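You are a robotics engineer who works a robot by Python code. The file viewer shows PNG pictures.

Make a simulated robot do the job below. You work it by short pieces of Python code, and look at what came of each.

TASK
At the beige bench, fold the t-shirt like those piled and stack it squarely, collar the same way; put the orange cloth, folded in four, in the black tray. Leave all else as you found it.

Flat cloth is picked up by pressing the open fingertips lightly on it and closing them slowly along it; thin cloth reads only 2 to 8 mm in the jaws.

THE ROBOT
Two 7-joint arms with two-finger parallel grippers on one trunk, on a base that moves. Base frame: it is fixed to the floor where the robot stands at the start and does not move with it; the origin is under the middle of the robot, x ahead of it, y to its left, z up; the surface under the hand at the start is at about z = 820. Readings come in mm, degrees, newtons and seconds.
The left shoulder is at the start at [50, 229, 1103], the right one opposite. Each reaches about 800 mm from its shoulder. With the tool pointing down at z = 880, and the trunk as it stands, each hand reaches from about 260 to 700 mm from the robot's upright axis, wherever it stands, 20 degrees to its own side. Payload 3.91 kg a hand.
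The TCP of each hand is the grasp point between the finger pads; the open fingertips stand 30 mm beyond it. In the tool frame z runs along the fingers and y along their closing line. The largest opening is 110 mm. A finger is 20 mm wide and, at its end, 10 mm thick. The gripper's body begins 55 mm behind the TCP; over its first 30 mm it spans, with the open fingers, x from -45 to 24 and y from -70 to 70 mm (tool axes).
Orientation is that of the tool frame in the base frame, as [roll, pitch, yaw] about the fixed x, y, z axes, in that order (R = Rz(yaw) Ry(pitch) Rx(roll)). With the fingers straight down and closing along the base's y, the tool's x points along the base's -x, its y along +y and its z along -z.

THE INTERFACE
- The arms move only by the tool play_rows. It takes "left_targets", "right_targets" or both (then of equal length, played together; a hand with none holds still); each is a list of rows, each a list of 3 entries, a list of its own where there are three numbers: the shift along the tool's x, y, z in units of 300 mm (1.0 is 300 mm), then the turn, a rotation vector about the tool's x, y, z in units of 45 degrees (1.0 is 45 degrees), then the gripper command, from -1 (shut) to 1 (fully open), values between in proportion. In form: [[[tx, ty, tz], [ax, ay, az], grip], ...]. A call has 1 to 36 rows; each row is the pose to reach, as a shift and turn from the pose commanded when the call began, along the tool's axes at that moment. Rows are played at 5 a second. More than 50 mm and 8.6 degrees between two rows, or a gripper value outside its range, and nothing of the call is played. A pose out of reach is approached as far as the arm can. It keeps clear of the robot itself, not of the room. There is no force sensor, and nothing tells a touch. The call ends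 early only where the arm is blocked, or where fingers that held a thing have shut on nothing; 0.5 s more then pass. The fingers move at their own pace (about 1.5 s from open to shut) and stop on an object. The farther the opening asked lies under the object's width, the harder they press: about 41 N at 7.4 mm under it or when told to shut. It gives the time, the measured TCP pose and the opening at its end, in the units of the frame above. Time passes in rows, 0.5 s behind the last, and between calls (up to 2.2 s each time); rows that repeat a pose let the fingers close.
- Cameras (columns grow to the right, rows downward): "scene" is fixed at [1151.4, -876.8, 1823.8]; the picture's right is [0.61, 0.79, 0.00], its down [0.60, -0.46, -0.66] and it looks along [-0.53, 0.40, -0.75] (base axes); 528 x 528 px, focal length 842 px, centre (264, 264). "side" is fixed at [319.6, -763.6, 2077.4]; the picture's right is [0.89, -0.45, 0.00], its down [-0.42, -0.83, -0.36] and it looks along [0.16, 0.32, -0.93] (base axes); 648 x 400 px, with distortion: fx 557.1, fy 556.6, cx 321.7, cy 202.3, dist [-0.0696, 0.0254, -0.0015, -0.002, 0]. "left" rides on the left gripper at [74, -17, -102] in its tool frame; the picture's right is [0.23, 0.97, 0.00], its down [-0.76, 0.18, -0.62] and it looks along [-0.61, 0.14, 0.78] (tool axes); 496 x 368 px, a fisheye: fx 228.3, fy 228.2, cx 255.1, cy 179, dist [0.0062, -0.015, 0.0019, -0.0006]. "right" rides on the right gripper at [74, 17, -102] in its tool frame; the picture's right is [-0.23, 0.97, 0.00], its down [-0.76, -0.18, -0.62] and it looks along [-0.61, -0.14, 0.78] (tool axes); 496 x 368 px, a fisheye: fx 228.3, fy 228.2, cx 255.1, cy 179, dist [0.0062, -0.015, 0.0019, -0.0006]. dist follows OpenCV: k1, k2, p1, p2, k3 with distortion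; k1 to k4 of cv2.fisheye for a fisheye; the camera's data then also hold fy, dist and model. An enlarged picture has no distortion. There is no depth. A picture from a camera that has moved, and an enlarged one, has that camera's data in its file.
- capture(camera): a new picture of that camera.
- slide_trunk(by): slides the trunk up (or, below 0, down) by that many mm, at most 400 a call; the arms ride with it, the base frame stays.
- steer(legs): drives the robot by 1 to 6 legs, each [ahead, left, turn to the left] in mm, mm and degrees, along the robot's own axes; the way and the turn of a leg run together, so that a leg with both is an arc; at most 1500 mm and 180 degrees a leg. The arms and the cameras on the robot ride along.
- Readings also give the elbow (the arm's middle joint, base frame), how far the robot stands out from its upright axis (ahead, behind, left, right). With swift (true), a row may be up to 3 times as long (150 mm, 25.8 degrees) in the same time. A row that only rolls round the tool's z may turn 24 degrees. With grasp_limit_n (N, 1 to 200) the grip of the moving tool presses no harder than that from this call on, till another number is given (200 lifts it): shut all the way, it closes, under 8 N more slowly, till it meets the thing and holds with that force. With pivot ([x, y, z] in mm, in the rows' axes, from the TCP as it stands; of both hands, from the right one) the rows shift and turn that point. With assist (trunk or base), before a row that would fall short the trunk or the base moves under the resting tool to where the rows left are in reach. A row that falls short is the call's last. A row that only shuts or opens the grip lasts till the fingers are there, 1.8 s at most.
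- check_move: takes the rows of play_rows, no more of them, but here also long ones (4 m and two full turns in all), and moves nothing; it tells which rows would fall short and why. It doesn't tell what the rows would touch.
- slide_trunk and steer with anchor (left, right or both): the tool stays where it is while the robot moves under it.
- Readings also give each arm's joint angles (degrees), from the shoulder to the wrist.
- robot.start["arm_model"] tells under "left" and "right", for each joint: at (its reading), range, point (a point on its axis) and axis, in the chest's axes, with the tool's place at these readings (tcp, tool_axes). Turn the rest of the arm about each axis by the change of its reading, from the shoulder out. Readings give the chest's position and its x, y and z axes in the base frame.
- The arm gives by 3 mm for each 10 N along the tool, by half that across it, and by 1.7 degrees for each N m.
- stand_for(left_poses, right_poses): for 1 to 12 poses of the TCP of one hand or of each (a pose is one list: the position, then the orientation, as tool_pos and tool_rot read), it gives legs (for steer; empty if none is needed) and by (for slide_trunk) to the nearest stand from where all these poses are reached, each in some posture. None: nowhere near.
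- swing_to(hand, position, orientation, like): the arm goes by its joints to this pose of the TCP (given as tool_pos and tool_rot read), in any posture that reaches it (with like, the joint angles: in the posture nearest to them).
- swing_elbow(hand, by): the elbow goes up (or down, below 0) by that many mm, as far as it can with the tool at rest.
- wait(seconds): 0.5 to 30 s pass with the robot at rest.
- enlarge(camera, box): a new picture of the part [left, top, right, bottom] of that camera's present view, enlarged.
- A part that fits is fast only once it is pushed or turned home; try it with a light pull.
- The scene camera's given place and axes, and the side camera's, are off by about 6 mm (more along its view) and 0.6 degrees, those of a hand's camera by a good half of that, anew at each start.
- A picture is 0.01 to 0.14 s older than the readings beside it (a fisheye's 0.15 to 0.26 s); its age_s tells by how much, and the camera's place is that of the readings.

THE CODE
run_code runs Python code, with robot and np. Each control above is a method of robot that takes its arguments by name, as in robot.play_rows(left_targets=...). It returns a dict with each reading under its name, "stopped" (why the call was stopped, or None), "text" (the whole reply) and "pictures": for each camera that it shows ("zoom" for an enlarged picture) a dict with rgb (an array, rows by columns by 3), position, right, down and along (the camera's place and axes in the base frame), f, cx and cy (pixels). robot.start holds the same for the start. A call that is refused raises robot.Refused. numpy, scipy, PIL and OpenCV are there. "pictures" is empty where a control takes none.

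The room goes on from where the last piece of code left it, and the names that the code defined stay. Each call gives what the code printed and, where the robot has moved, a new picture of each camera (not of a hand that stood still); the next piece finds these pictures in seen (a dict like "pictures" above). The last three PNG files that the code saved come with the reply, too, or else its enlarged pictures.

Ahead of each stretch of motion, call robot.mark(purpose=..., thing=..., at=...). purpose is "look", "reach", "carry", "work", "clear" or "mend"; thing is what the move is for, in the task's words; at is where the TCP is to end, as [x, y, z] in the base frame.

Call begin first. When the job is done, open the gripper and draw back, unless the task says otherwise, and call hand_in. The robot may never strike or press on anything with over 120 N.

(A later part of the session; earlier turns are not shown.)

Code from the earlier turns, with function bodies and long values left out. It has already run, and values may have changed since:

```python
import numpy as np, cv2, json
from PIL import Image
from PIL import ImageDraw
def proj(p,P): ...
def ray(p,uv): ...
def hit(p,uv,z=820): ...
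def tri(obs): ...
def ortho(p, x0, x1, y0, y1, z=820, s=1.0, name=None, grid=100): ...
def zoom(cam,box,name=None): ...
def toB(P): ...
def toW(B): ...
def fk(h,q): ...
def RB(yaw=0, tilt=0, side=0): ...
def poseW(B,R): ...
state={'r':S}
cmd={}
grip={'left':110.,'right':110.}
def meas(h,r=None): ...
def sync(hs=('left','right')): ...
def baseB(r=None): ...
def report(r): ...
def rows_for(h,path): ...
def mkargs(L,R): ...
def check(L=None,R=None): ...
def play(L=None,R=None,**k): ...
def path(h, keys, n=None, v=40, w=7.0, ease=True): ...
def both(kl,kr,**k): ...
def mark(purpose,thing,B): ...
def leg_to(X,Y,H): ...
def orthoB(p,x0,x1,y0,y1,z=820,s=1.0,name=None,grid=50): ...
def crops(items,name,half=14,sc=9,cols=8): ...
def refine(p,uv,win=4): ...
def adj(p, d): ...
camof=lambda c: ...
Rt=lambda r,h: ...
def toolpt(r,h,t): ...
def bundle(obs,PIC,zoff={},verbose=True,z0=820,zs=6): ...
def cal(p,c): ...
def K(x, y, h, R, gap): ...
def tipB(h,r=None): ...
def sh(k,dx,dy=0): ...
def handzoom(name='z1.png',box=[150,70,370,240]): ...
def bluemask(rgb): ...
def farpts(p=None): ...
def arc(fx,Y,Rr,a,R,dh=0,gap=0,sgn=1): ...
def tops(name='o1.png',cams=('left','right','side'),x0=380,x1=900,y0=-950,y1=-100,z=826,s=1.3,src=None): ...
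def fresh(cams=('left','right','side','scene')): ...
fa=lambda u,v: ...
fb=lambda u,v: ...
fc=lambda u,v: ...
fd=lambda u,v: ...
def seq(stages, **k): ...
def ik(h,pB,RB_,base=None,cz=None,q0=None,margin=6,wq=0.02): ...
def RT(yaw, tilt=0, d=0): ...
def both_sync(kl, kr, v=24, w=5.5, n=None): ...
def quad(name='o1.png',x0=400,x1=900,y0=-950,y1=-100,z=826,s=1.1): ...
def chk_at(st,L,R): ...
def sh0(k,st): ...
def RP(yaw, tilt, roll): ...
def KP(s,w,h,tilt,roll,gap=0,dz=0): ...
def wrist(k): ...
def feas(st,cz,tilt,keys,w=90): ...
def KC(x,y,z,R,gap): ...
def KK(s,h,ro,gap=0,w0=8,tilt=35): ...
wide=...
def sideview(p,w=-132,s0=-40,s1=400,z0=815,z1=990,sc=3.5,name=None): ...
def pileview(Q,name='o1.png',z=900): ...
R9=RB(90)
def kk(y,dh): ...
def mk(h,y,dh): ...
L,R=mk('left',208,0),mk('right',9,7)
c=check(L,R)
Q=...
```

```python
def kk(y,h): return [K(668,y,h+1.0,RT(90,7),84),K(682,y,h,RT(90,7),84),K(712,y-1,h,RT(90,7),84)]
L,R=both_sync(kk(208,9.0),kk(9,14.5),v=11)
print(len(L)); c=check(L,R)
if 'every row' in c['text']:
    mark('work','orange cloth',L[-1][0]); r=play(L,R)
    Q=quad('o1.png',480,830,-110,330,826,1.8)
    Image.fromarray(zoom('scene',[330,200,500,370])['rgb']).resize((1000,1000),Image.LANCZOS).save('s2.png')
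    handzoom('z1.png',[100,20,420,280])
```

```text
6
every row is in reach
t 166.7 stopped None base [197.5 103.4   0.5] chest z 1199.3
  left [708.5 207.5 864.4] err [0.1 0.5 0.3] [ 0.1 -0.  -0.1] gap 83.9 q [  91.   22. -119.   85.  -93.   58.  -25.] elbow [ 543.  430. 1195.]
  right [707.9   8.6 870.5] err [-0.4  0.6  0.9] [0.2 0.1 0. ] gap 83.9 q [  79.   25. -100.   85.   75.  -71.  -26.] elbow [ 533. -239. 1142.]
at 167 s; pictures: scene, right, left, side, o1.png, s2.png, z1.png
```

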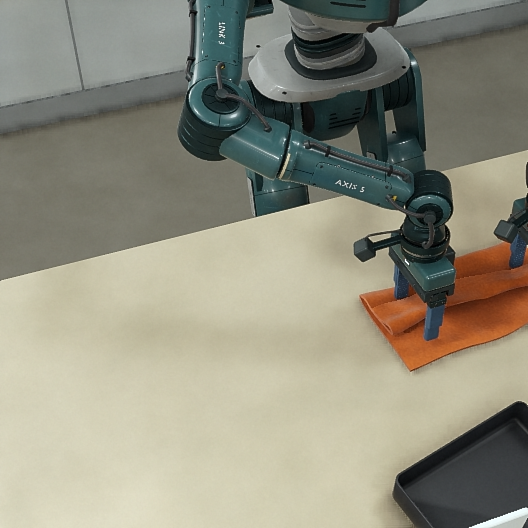

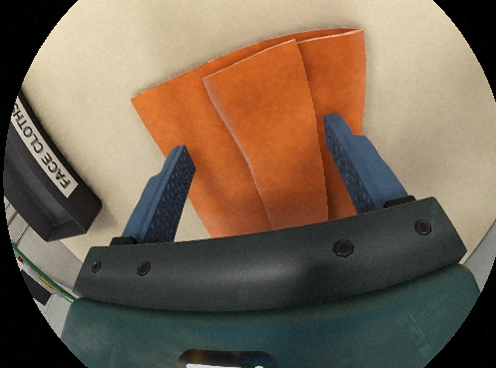

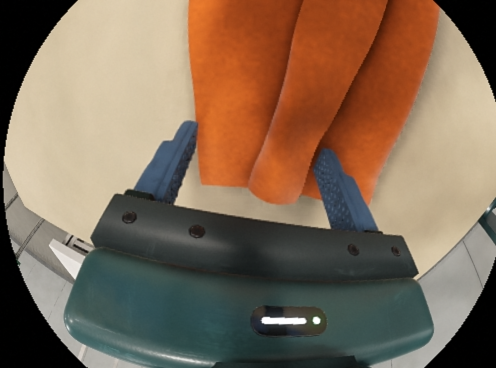

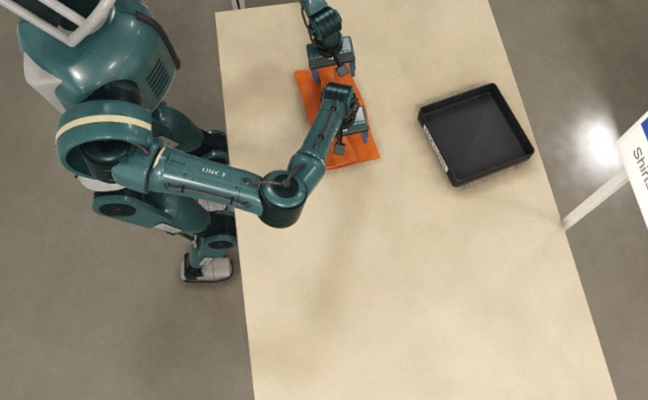

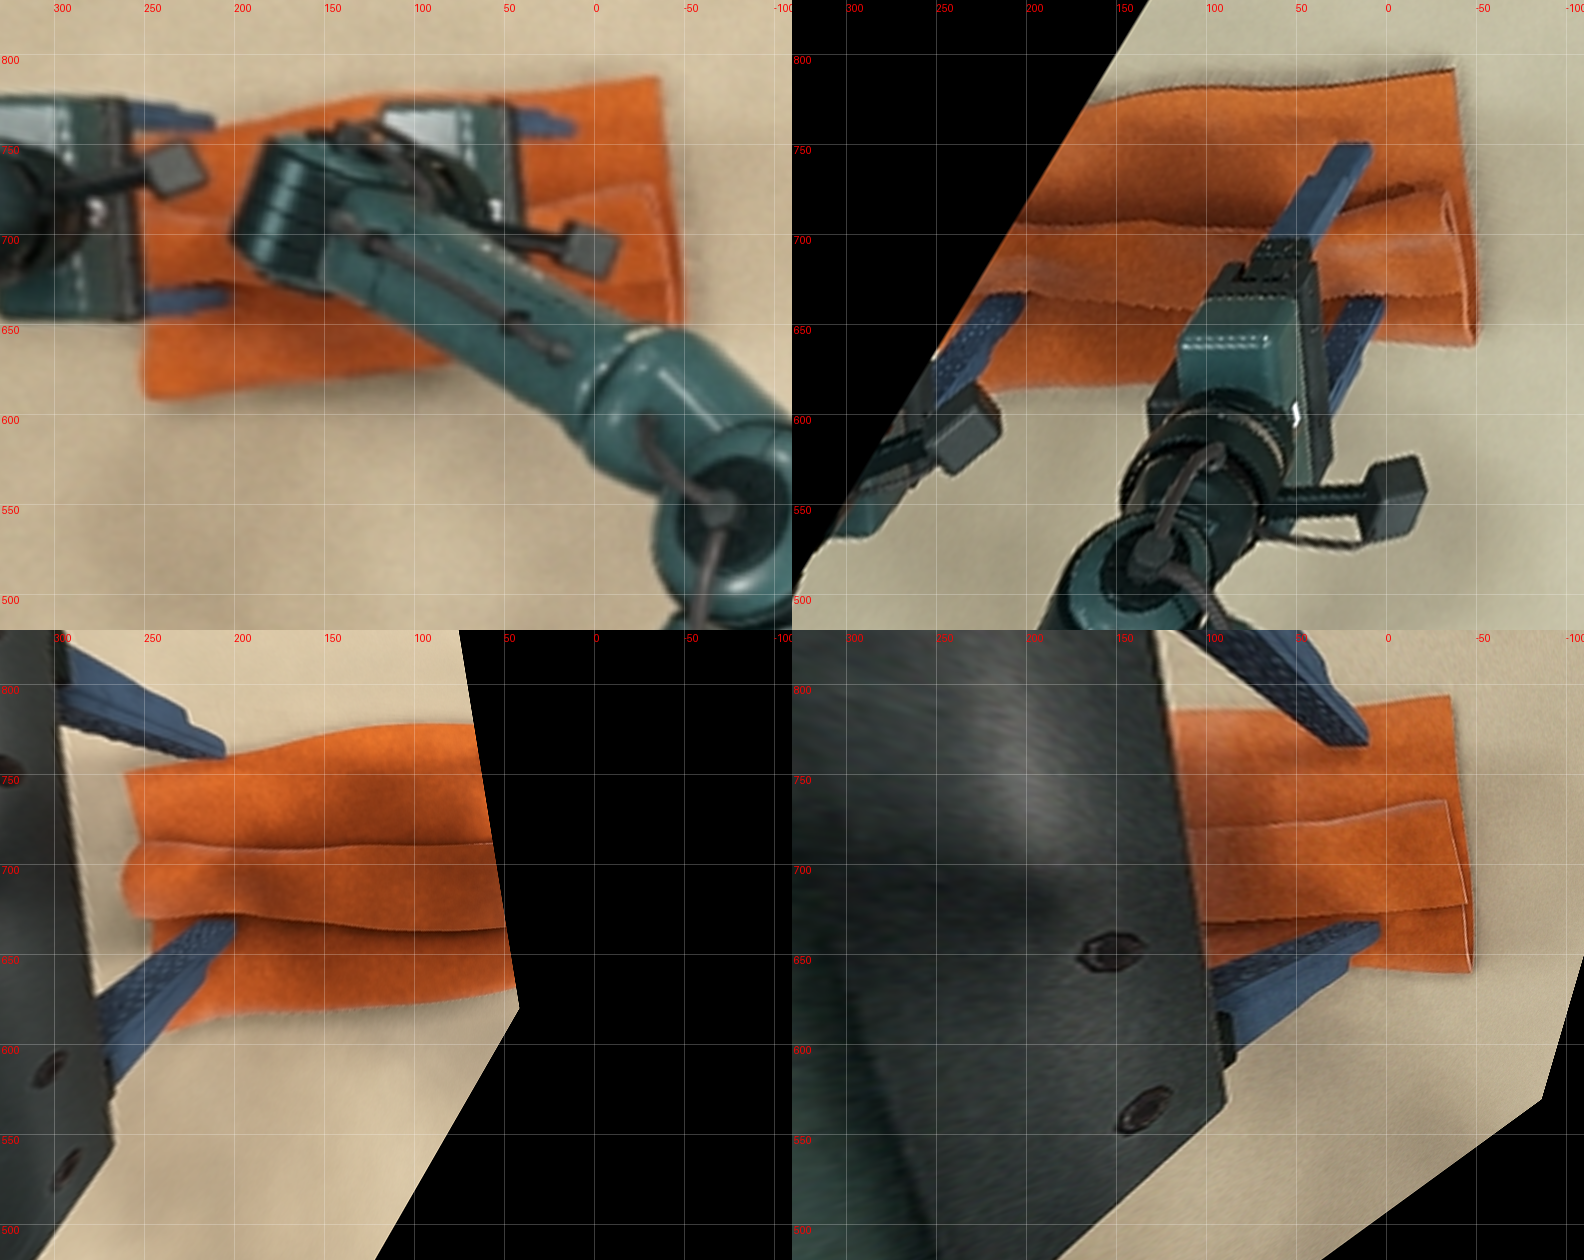

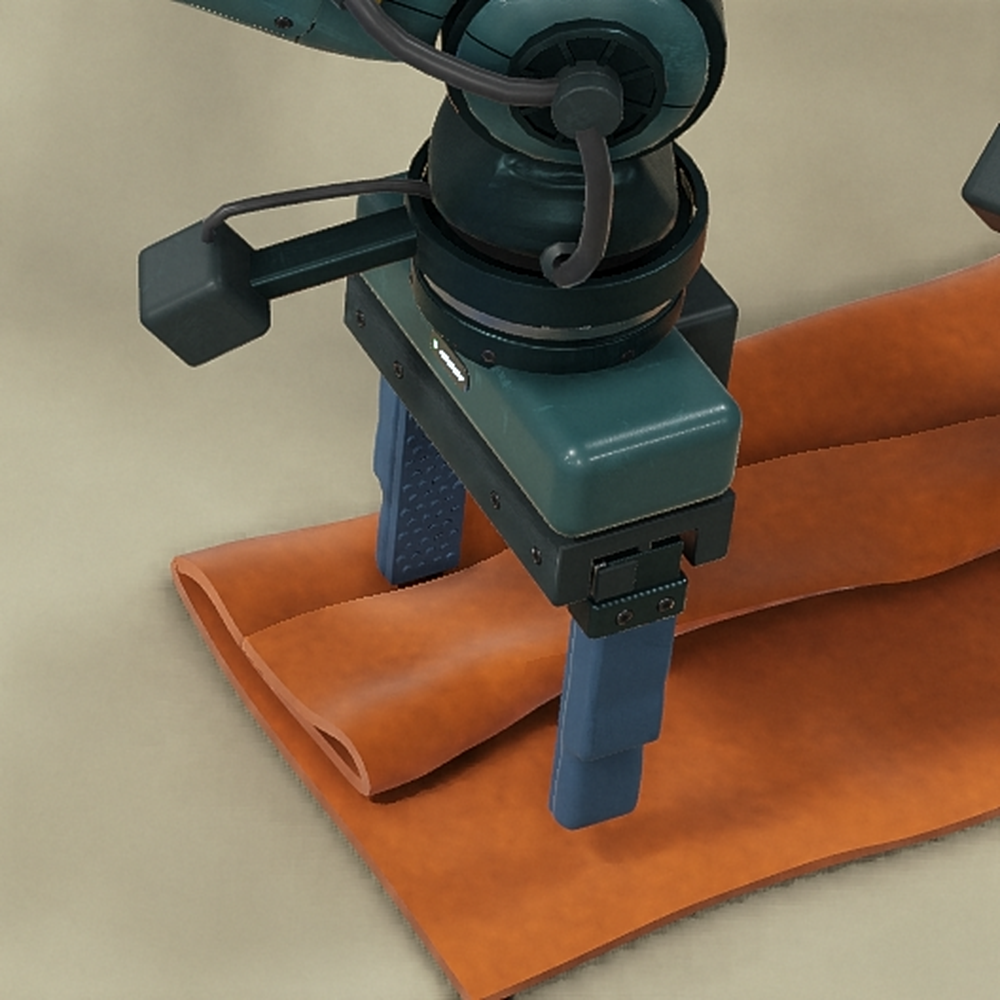

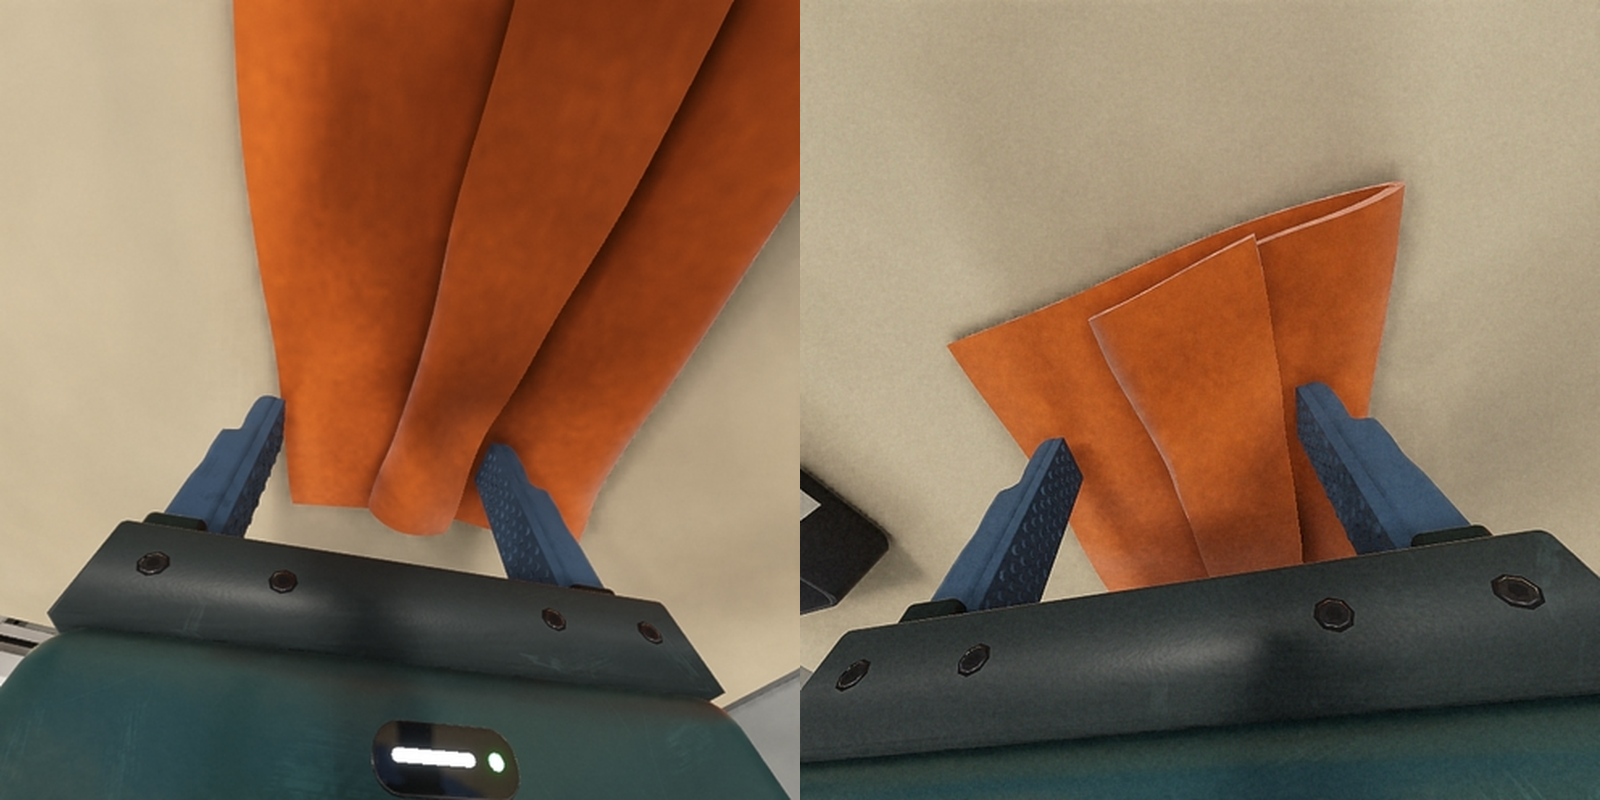

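```python
kl=[K(712.5,207,9.5,RT(90,7),84),K(722,208,9.5,RT(90,7),84),K(750,211,9.5,RT(90,8),84)]
kr=[K(712.5,8,18.3,RT(90,7),84),K(727,9,18.3,RT(90,7),84),K(768,13,18.0,RT(90,8),84)]
L,R=both_sync(kl,kr,v=11)
L=[kl[0]]+L[1:]; R=[kr[0]]+R[1:]
print(len(L),[np.round(k[0],1) for k in R]); c=check(L,R)
if 'every row' in c['text']:
    mark('mend','orange cloth',L[-1][0]); r=play(L,R)
    Q=quad('o1.png',530,880,-110,330,826,1.8)
    Image.fromarray(zoom('scene',[350,220,520,390])['rgb']).resize((1000,1000),Image.LANCZOS).save('s2.png')
    handzoom('z1.png',[100,20,420,280])
```

```text
7 [array([708.8,   8. , 873.4]), array([718.9,   8.7, 873.4]), array([729.3,   9.5, 873.4]), array([739.6,  10.4, 873.5]), array([749.4,  11.4, 873.7]), array([757.8,  12.3, 873.8]), array([763.8,  13. , 873.9])]
every row is in reach
t 168.5 stopped None base [197.5 103.4   0.5] chest z 1199.3
  left [745.5 211.2 864.9] err [-0.3  0.2 -0.5] [ 0.2 -0.  -0.1] gap 83.9 q [  89.   20. -117.   75.  -91.   59.  -32.] elbow [ 547.  418. 1186.]
  right [763.7  13.9 874.6] err [-0.2  0.9  0.7] [-0.1  0.1 -0. ] gap 83.9 q [ 79.  18. -98.  68.  77. -71. -36.] elbow [ 544. -202. 1138.]
at 169 s; pictures: scene, right, left, side, o1.png, s2.png, z1.png
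```

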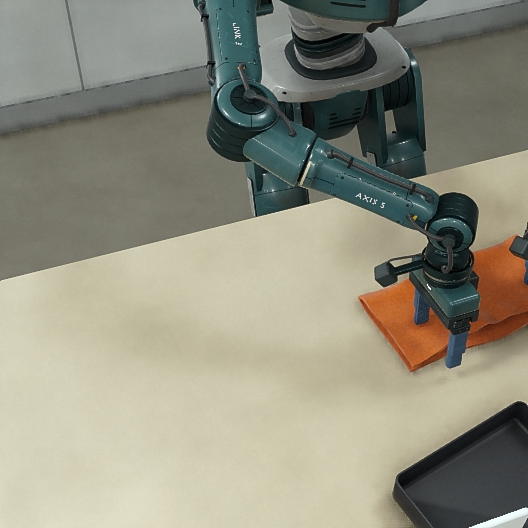

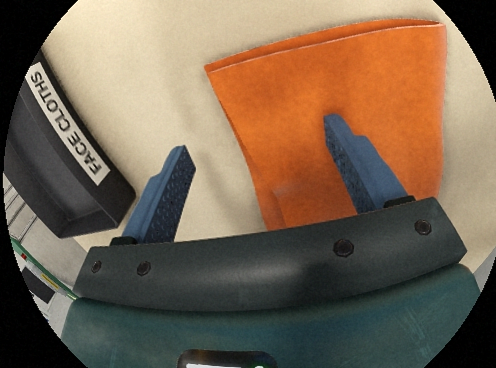

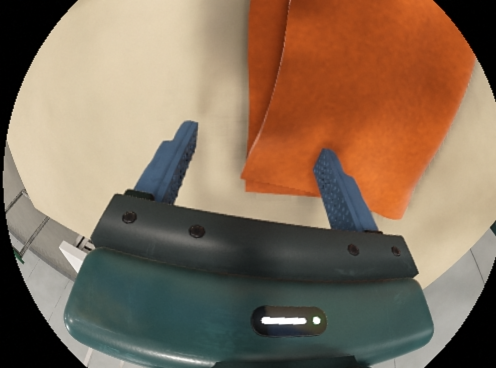

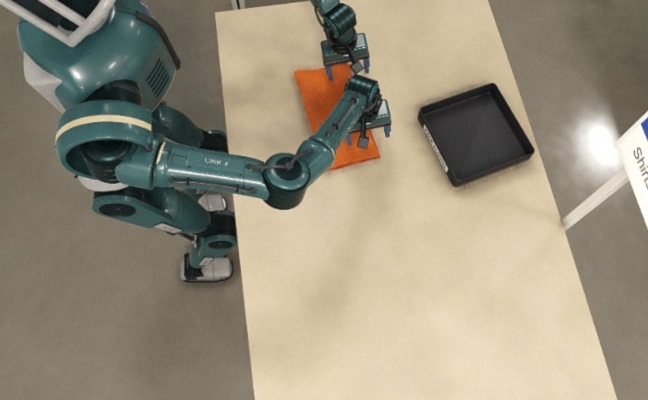

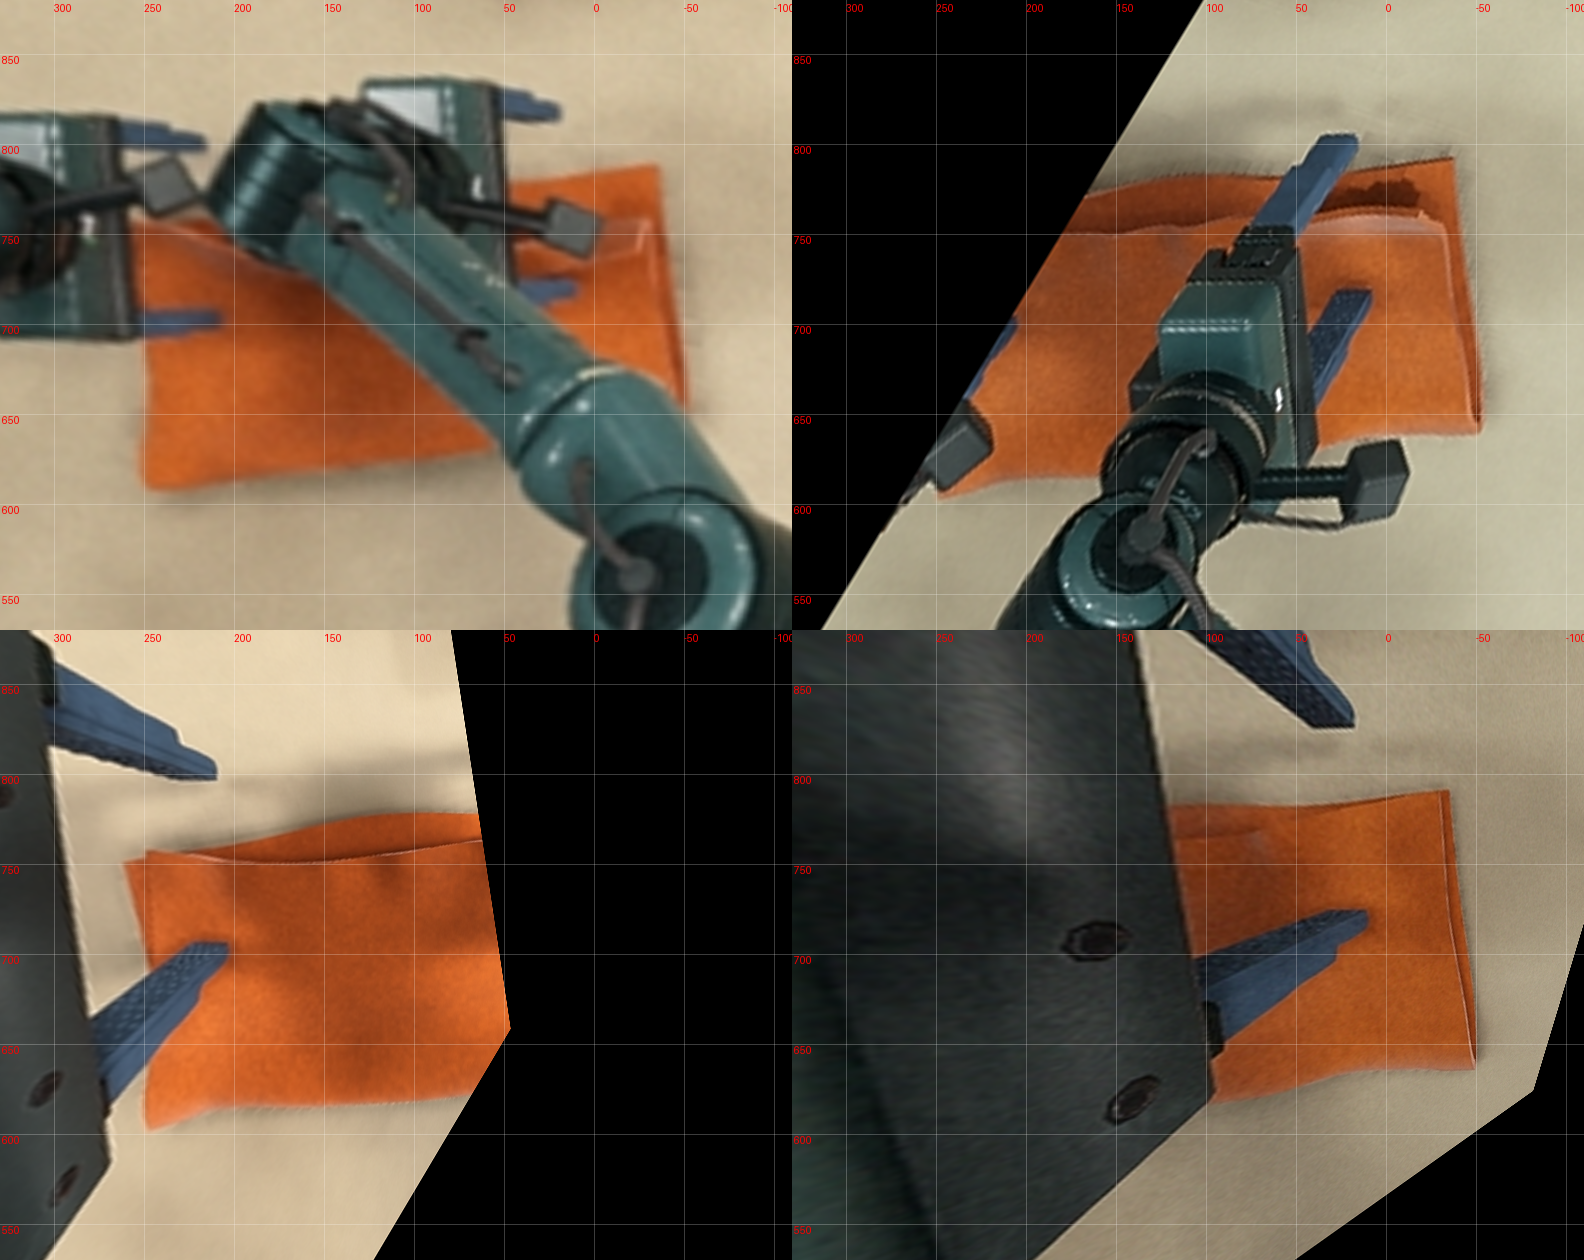

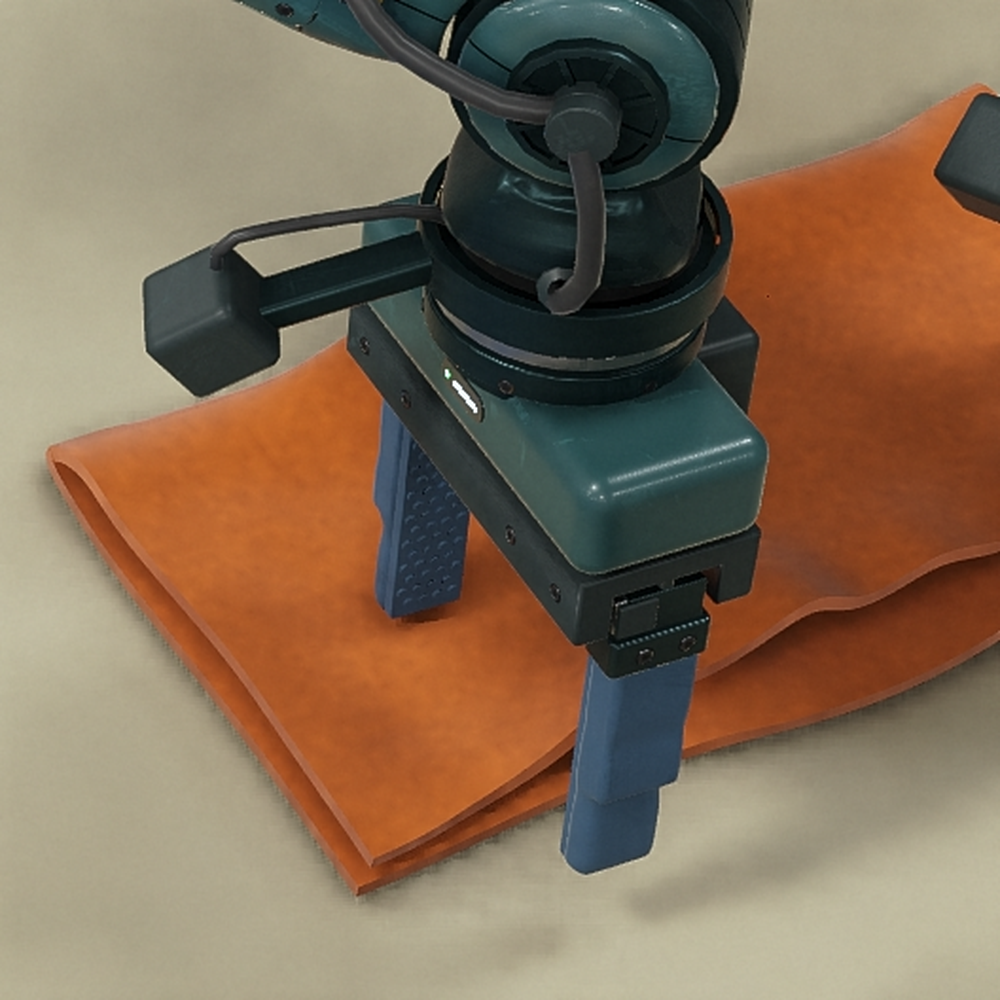

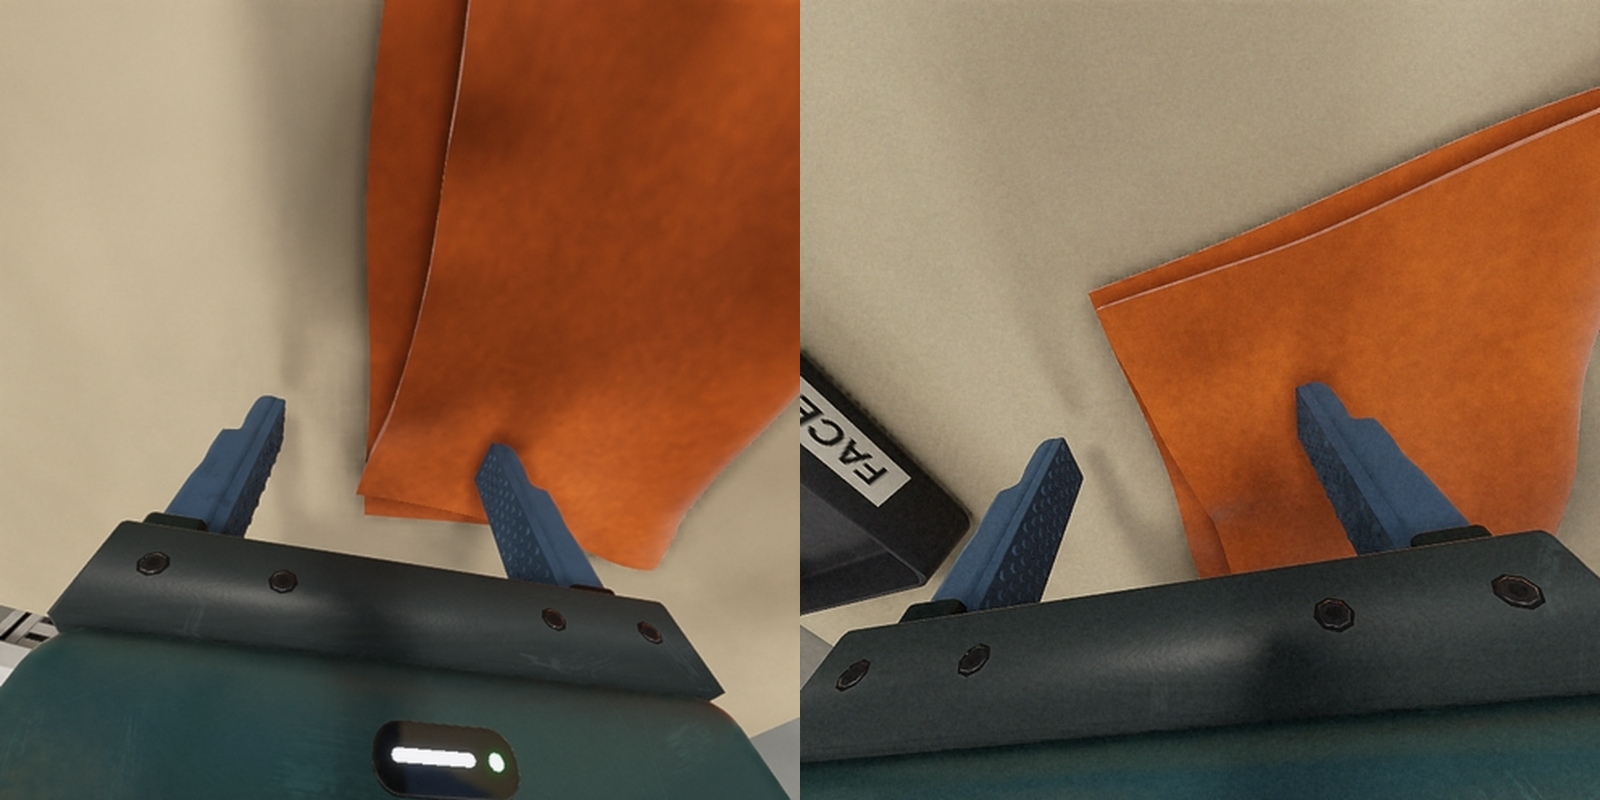

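```python
for h in('left','right'):
    print(h,[ (j['range']) for j in robot.start['arm_model'][h]['joints']] if 'joints' in robot.start['arm_model'][h] else robot.start['arm_model'][h])
F=fresh(('left','right'))
W=Image.new('RGB',(1488,1104*2//2))
Image.fromarray(F['left']['rgb']).resize((1488,1104),Image.LANCZOS).save('a1.png')
Image.fromarray(zoom('side',[150,0,400,150])['rgb']).save('a2.png')
print(state['r']['text'][:2500])
```

```text
left {'at': [101.08, 16.05, -79.94, 93.61, -77.99, 102.21, -99.74], 'range': [[-66.0, 170.0], [-23.0, 147.0], [-147.0, 147.0], [2.0, 144.0], [-164.0, 164.0], [-115.0, 115.0], [-172.0, 172.0]], 'point': [[50.0, 164.6, 0.0], [50.0, 229.0, 0.0], [137.7, 254.7, 17.2], [347.0, 295.8, 61.7], [382.8, 207.8, 86.0], [418.3, 11.6, 129.2], [418.0, 11.5, 74.2]], 'axis': [[0.0, -1.0, 0.0], [-0.1922, 0.0, 0.9814], [-0.9431, -0.2765, -0.1847], [0.2367, -0.1679, -0.957], [-0.1737, 0.9618, -0.2117], [0.9843, 0.1767, -0.005], [0.0049, 0.0011, 1.0]], 'slides': [False, False, False, False, False, False, False], 'tcp': [417.3, 11.4, -60.8], 'tool_axes': [[-1.0, -0.0076, 0.0049], [-0.0076, 1.0, -0.0011], [-0.0049, -0.0011, -1.0]]}
right {'at': [3.39, 102.62, 5.13, 125.19, 105.23, -89.23, 35.62], 'range': [[-66.0, 170.0], [-23.0, 147.0], [-147.0, 147.0], [2.0, 144.0], [-164.0, 164.0], [-115.0, 115.0], [-172.0, 172.0]], 'point': [[50.0, -164.6, 0.0], [50.0, -229.0, 0.0], [48.8, -319.8, 20.3], [65.8, -531.1, 70.5], [155.3, -491.3, 75.2], [321.7, -373.4, 73.8], [322.0, -373.1, 18.8]], 'axis': [[0.0, -1.0, 0.0], [-0.9982, 0.0, -0.0591], [-0.0129, -0.9758, 0.2181], [-0.1467, 0.2176, 0.965], [0.8158, 0.5783, -0.0064], [0.5783, -0.8158, -0.0005], [0.0055, 0.0045, -1.0]], 'slides': [False, False, False, False, False, False, False], 'tcp': [322.8, -372.5, -116.1],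 'tool_axes': [[-1.0, 0.0051, -0.0055], [0.005, 1.0, 0.0045], [0.0055, 0.0045, -1.0]]}
t: 168.5
left_tool_pos: [774.1, -33.6, 864.9]
left_tool_rot: [-172.0, 0.2, -108.4]
left_finger_gap: 83.9
left_joint angles: [89.3, 19.5, -117.3, 75.4, -90.9, 58.9, -32.0]
left_elbow: [650.0, 224.8, 1185.9]
right_tool_pos: [729.4, -226.6, 874.6]
right_tool_rot: [-172.1, -0.1, -108.3]
right_finger_gap: 83.9
right_joint angles: [78.8, 17.7, -97.7, 68.3, 77.4, -71.2, -36.1]
right_elbow: [453.0, -363.0, 1137.9]
left joints allow a turn about the tool's z of: [140.0, -200.0]
right joints allow a turn about the tool's z of: [210.0, -130.0]
trunk travel left (down, up): [-419.0, 84.0]
robot x, y, heading: [220.0, 36.2, -17.8]
stands out: [620.0, 300.0, 390.0, 370.0]
chest position: [220.3, 34.2, 1199.3]
chest axes: [[0.9495, -0.3138, 0.0], [0.3138, 0.9495, 0.0], [0.0, 0.0, 1.0]]
at 169 s; pictures: a1.png, a2.png
```

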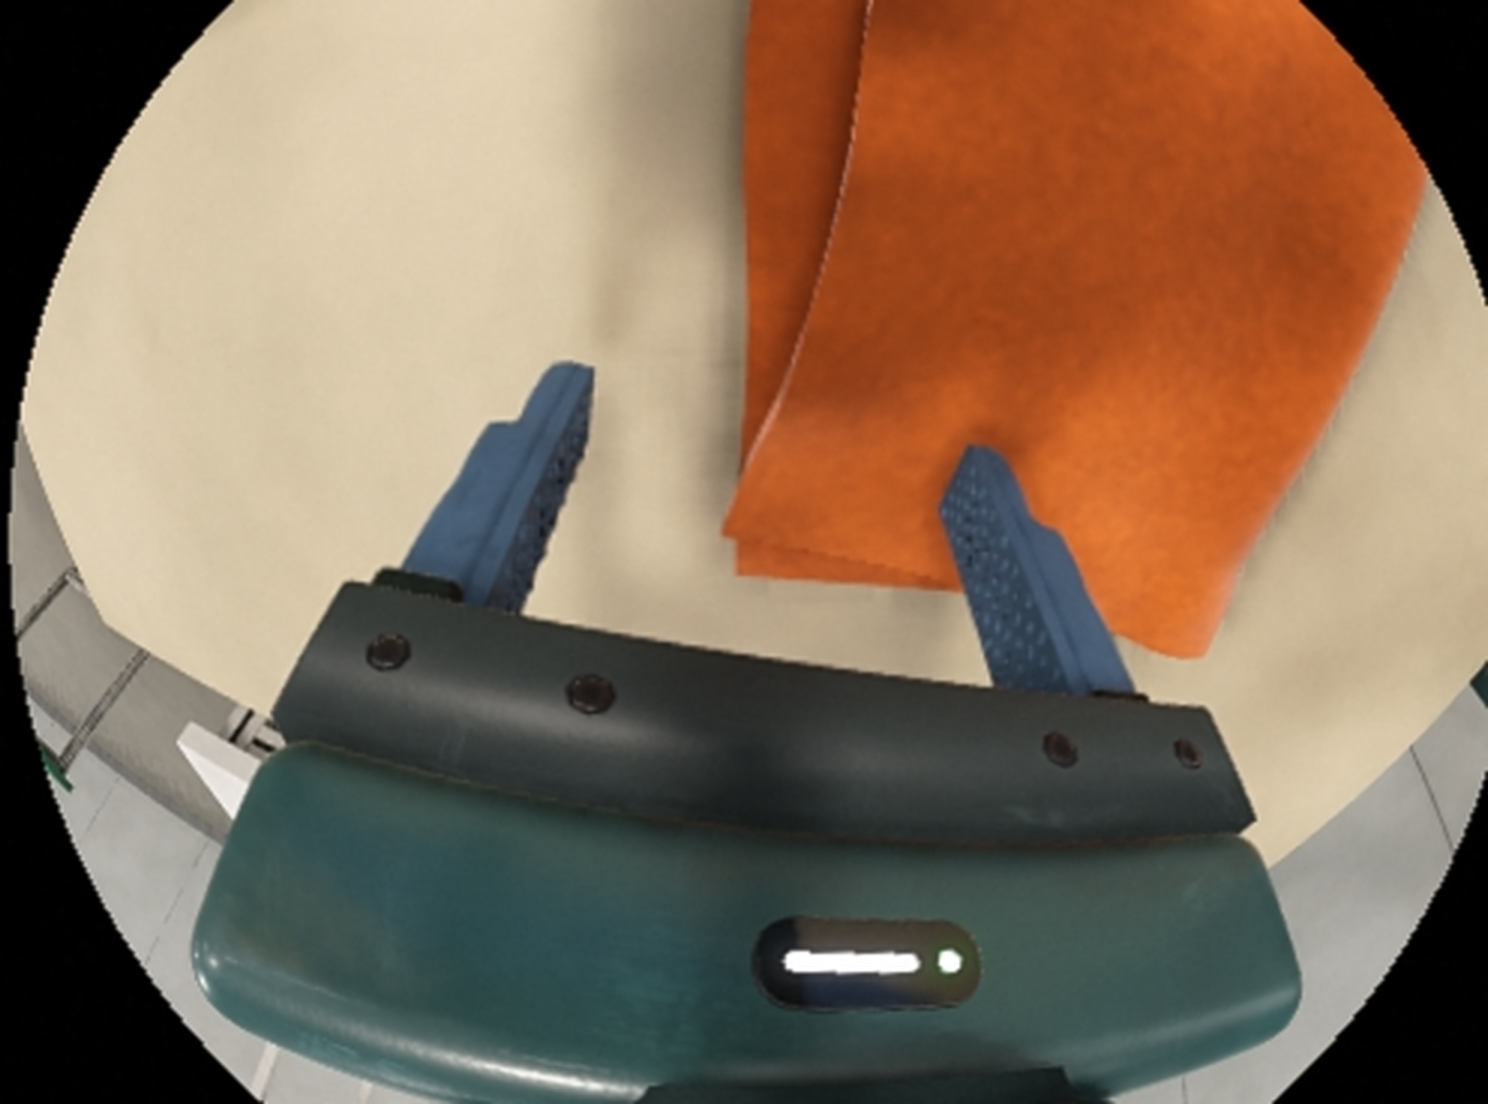

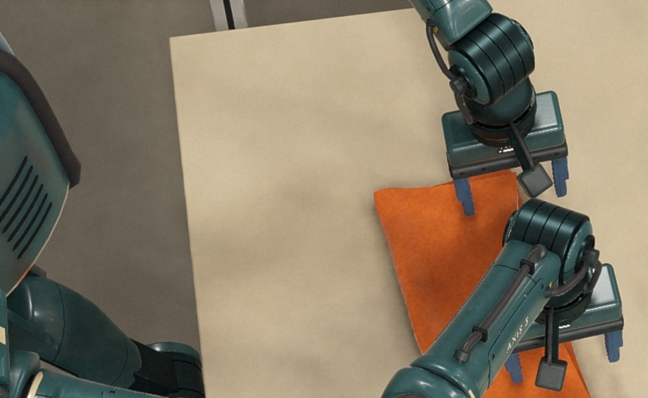

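```python
TC=np.array([1032,-13.]); TA=13.0
ut=np.array([np.cos(np.radians(TA)),np.sin(np.radians(TA))]); vt=np.array([-ut[1],ut[0]])
def KT(u,v,z,lean,gap,yaw=-77):
    p=TC+u*ut+v*vt; R=RT(yaw,lean,TA); return (np.array([p[0],p[1],z])-30*R[:,2],R,gap)
st=(258,103,13)
for yaw in(-77,103):
    q=None; print('yaw',yaw)
    for k in [K(697,106,5,RB(6.8),70),K(697,106,140,RB(6.8),0),K(850,60,200,RT((6.8+yaw)/2,20,0),0),KT(0,0,1020,45,0,yaw),KT(55,0,960,50,0,yaw),KT(20,0,920,45,0,yaw),KT(-40,0,850,35,0,yaw)]:
        q,e,el=ik('right',k[0],k[1],st,1199,q); print(np.round(k[0]),q.round(0),round(e,1),el.round(0))
for p in[(525,411,150),(600,380,150),(640,400,120)]:
    k=K(*p,RB(103),84); q,e,el=ik('left',k[0],k[1],st,1199); print(p,q.round(0),round(e,1),el.round(0))
F=fresh(('side','scene'))
a=orthoB(cal(zoom('side',[400,60,560,210]),'side'),870,1200,-180,150,z=868,s=2.4); b=orthoB(cal(F['scene'],'scene'),870,1200,-180,150,z=868,s=2.4)
W=Image.new('RGB',(a.width*2,a.height)); W.paste(a,(0,0)); W.paste(b,(a.width,0))
d=ImageDraw.Draw(W)
for off in(0,a.width):
    P=[TC+i*109*ut+j*109*vt for i,j in[(1,1),(1,-1),(-1,-1),(-1,1),(1,1)]]
    d.line([(off+(150-p[1])*2.4,(1200-p[0])*2.4) for p in P],fill=(0,255,0))
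W.save('o1.png')
```

```text
yaw -77
[697. 106. 854.] [ 68.  30. -90.  98.  69. -82.  76.] 0.0 [ 640. -185. 1093.]
[697. 106. 989.] [ 80.  32. -82. 105.  83. -95.  79.] 0.0 [ 655. -191. 1154.]
[ 840.   60. 1052.] [ 86.  36. -78.  93.  68. -92. 103.] 0.0 [ 651. -210. 1182.]
[1011.  -18. 1041.] [ 77.  39. -70.  69.  53. -57. 123.] 0.0 [ 641. -227. 1146.]
[1063.   -6.  979.] [ 73.  28. -71.  47.  52. -40. 117.] 0.0 [ 653. -171. 1122.]
[1031.  -13.  941.] [ 69.  32. -72.  55.  51. -44. 121.] 0.0 [ 642. -195. 1108.]
[976. -26. 875.] [ 64.  36. -74.  63.  53. -49. 124.] 0.0 [ 627. -218. 1088.]
yaw 103
[697. 106. 854.] [ 68.  30. -90.  98.  69. -82.  76.] 0.0 [ 640. -185. 1093.]
[697. 106. 989.] [ 80.  32. -82. 105.  83. -95.  79.] 0.0 [ 655. -191. 1154.]
[ 840.   60. 1052.] [ 91.  36. -86.  93.  72. -87.  14.] 0.0 [ 651. -213. 1206.]
[1011.  -18. 1041.] [ 89.  40. -93.  69.  64. -48. -50.] 0.0 [ 643. -232. 1194.]
[1063.   -6.  979.] [ 81.  29. -93.  47.  64. -34. -56.] 0.0 [ 659. -174. 1155.]
[1031.  -13.  941.] [ 79.  33. -94.  55.  61. -37. -51.] 0.0 [ 651. -197. 1147.]
[976. -26. 875.] [ 75.  37. -97.  63.  63. -41. -49.] 0.0 [ 641. -217. 1130.]
(525, 411, 150) [ 110.   65. -115.  133.  -88.   80.  -24.] 0.0 [ 332.  635. 1243.]
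(600, 380, 150) [ 110.   49. -116.  118.  -83.   75.  -24.] 0.0 [ 409.  599. 1265.]
(640, 400, 120) [ 105.   45. -117.  108.  -84.   72.  -31.] 0.0 [ 427.  591. 1251.]
at 169 s; pictures: o1.png
```

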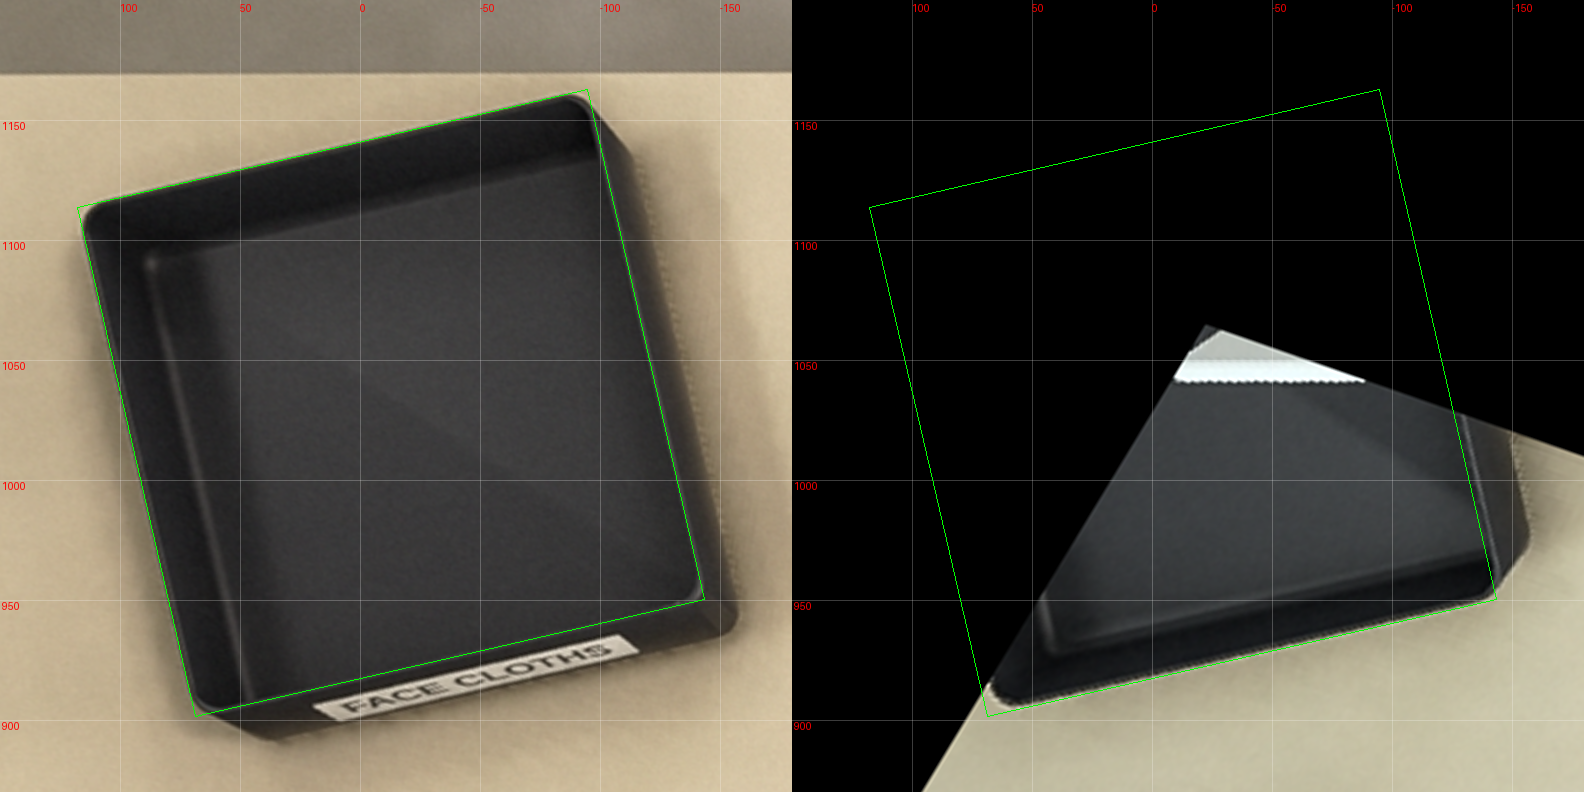

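```python
kl=[K(750,212,36,RT(90,7),84),K(735,232,90,RT(90,4),84),K(712,256,130,RB(90),84)]
kr=[K(766,13,44,RT(88,7),84),K(715,8,88,RT(50,3),78),K(626,10,96,RB(-5.7),70)]
L,R=both_sync(kl,kr,v=34,w=6.8)
print(len(L)); c=check(L,R)
if 'every row' in c['text']:
    mark('reach','orange cloth',[697,106,945]); r=play(L,R)
    wide('z1.png')
    Q=quad('o1.png',530,880,-110,330,826,1.8)
```

```text
19
every row is in reach
t 173.3 stopped None base [197.5 103.4   0.5] chest z 1199.2
  left [712.  256.8 979.4] err [-0.   0.8  0.4] [-0.1  0.1 -0.2] gap 83.9 q [ 102.   31. -113.   87.  -78.   74.  -38.] elbow [ 519.  474. 1248.]
  right [626.3  10.9 945.6] err [0.3 0.9 0.6] [-0.  -0.2  0.2] gap 70.3 q [ 82.  31. -92. 104.  82. -86.  79.] elbow [ 522. -270. 1161.]
at 173 s; pictures: scene, right, left, side, z1.png, o1.png
```

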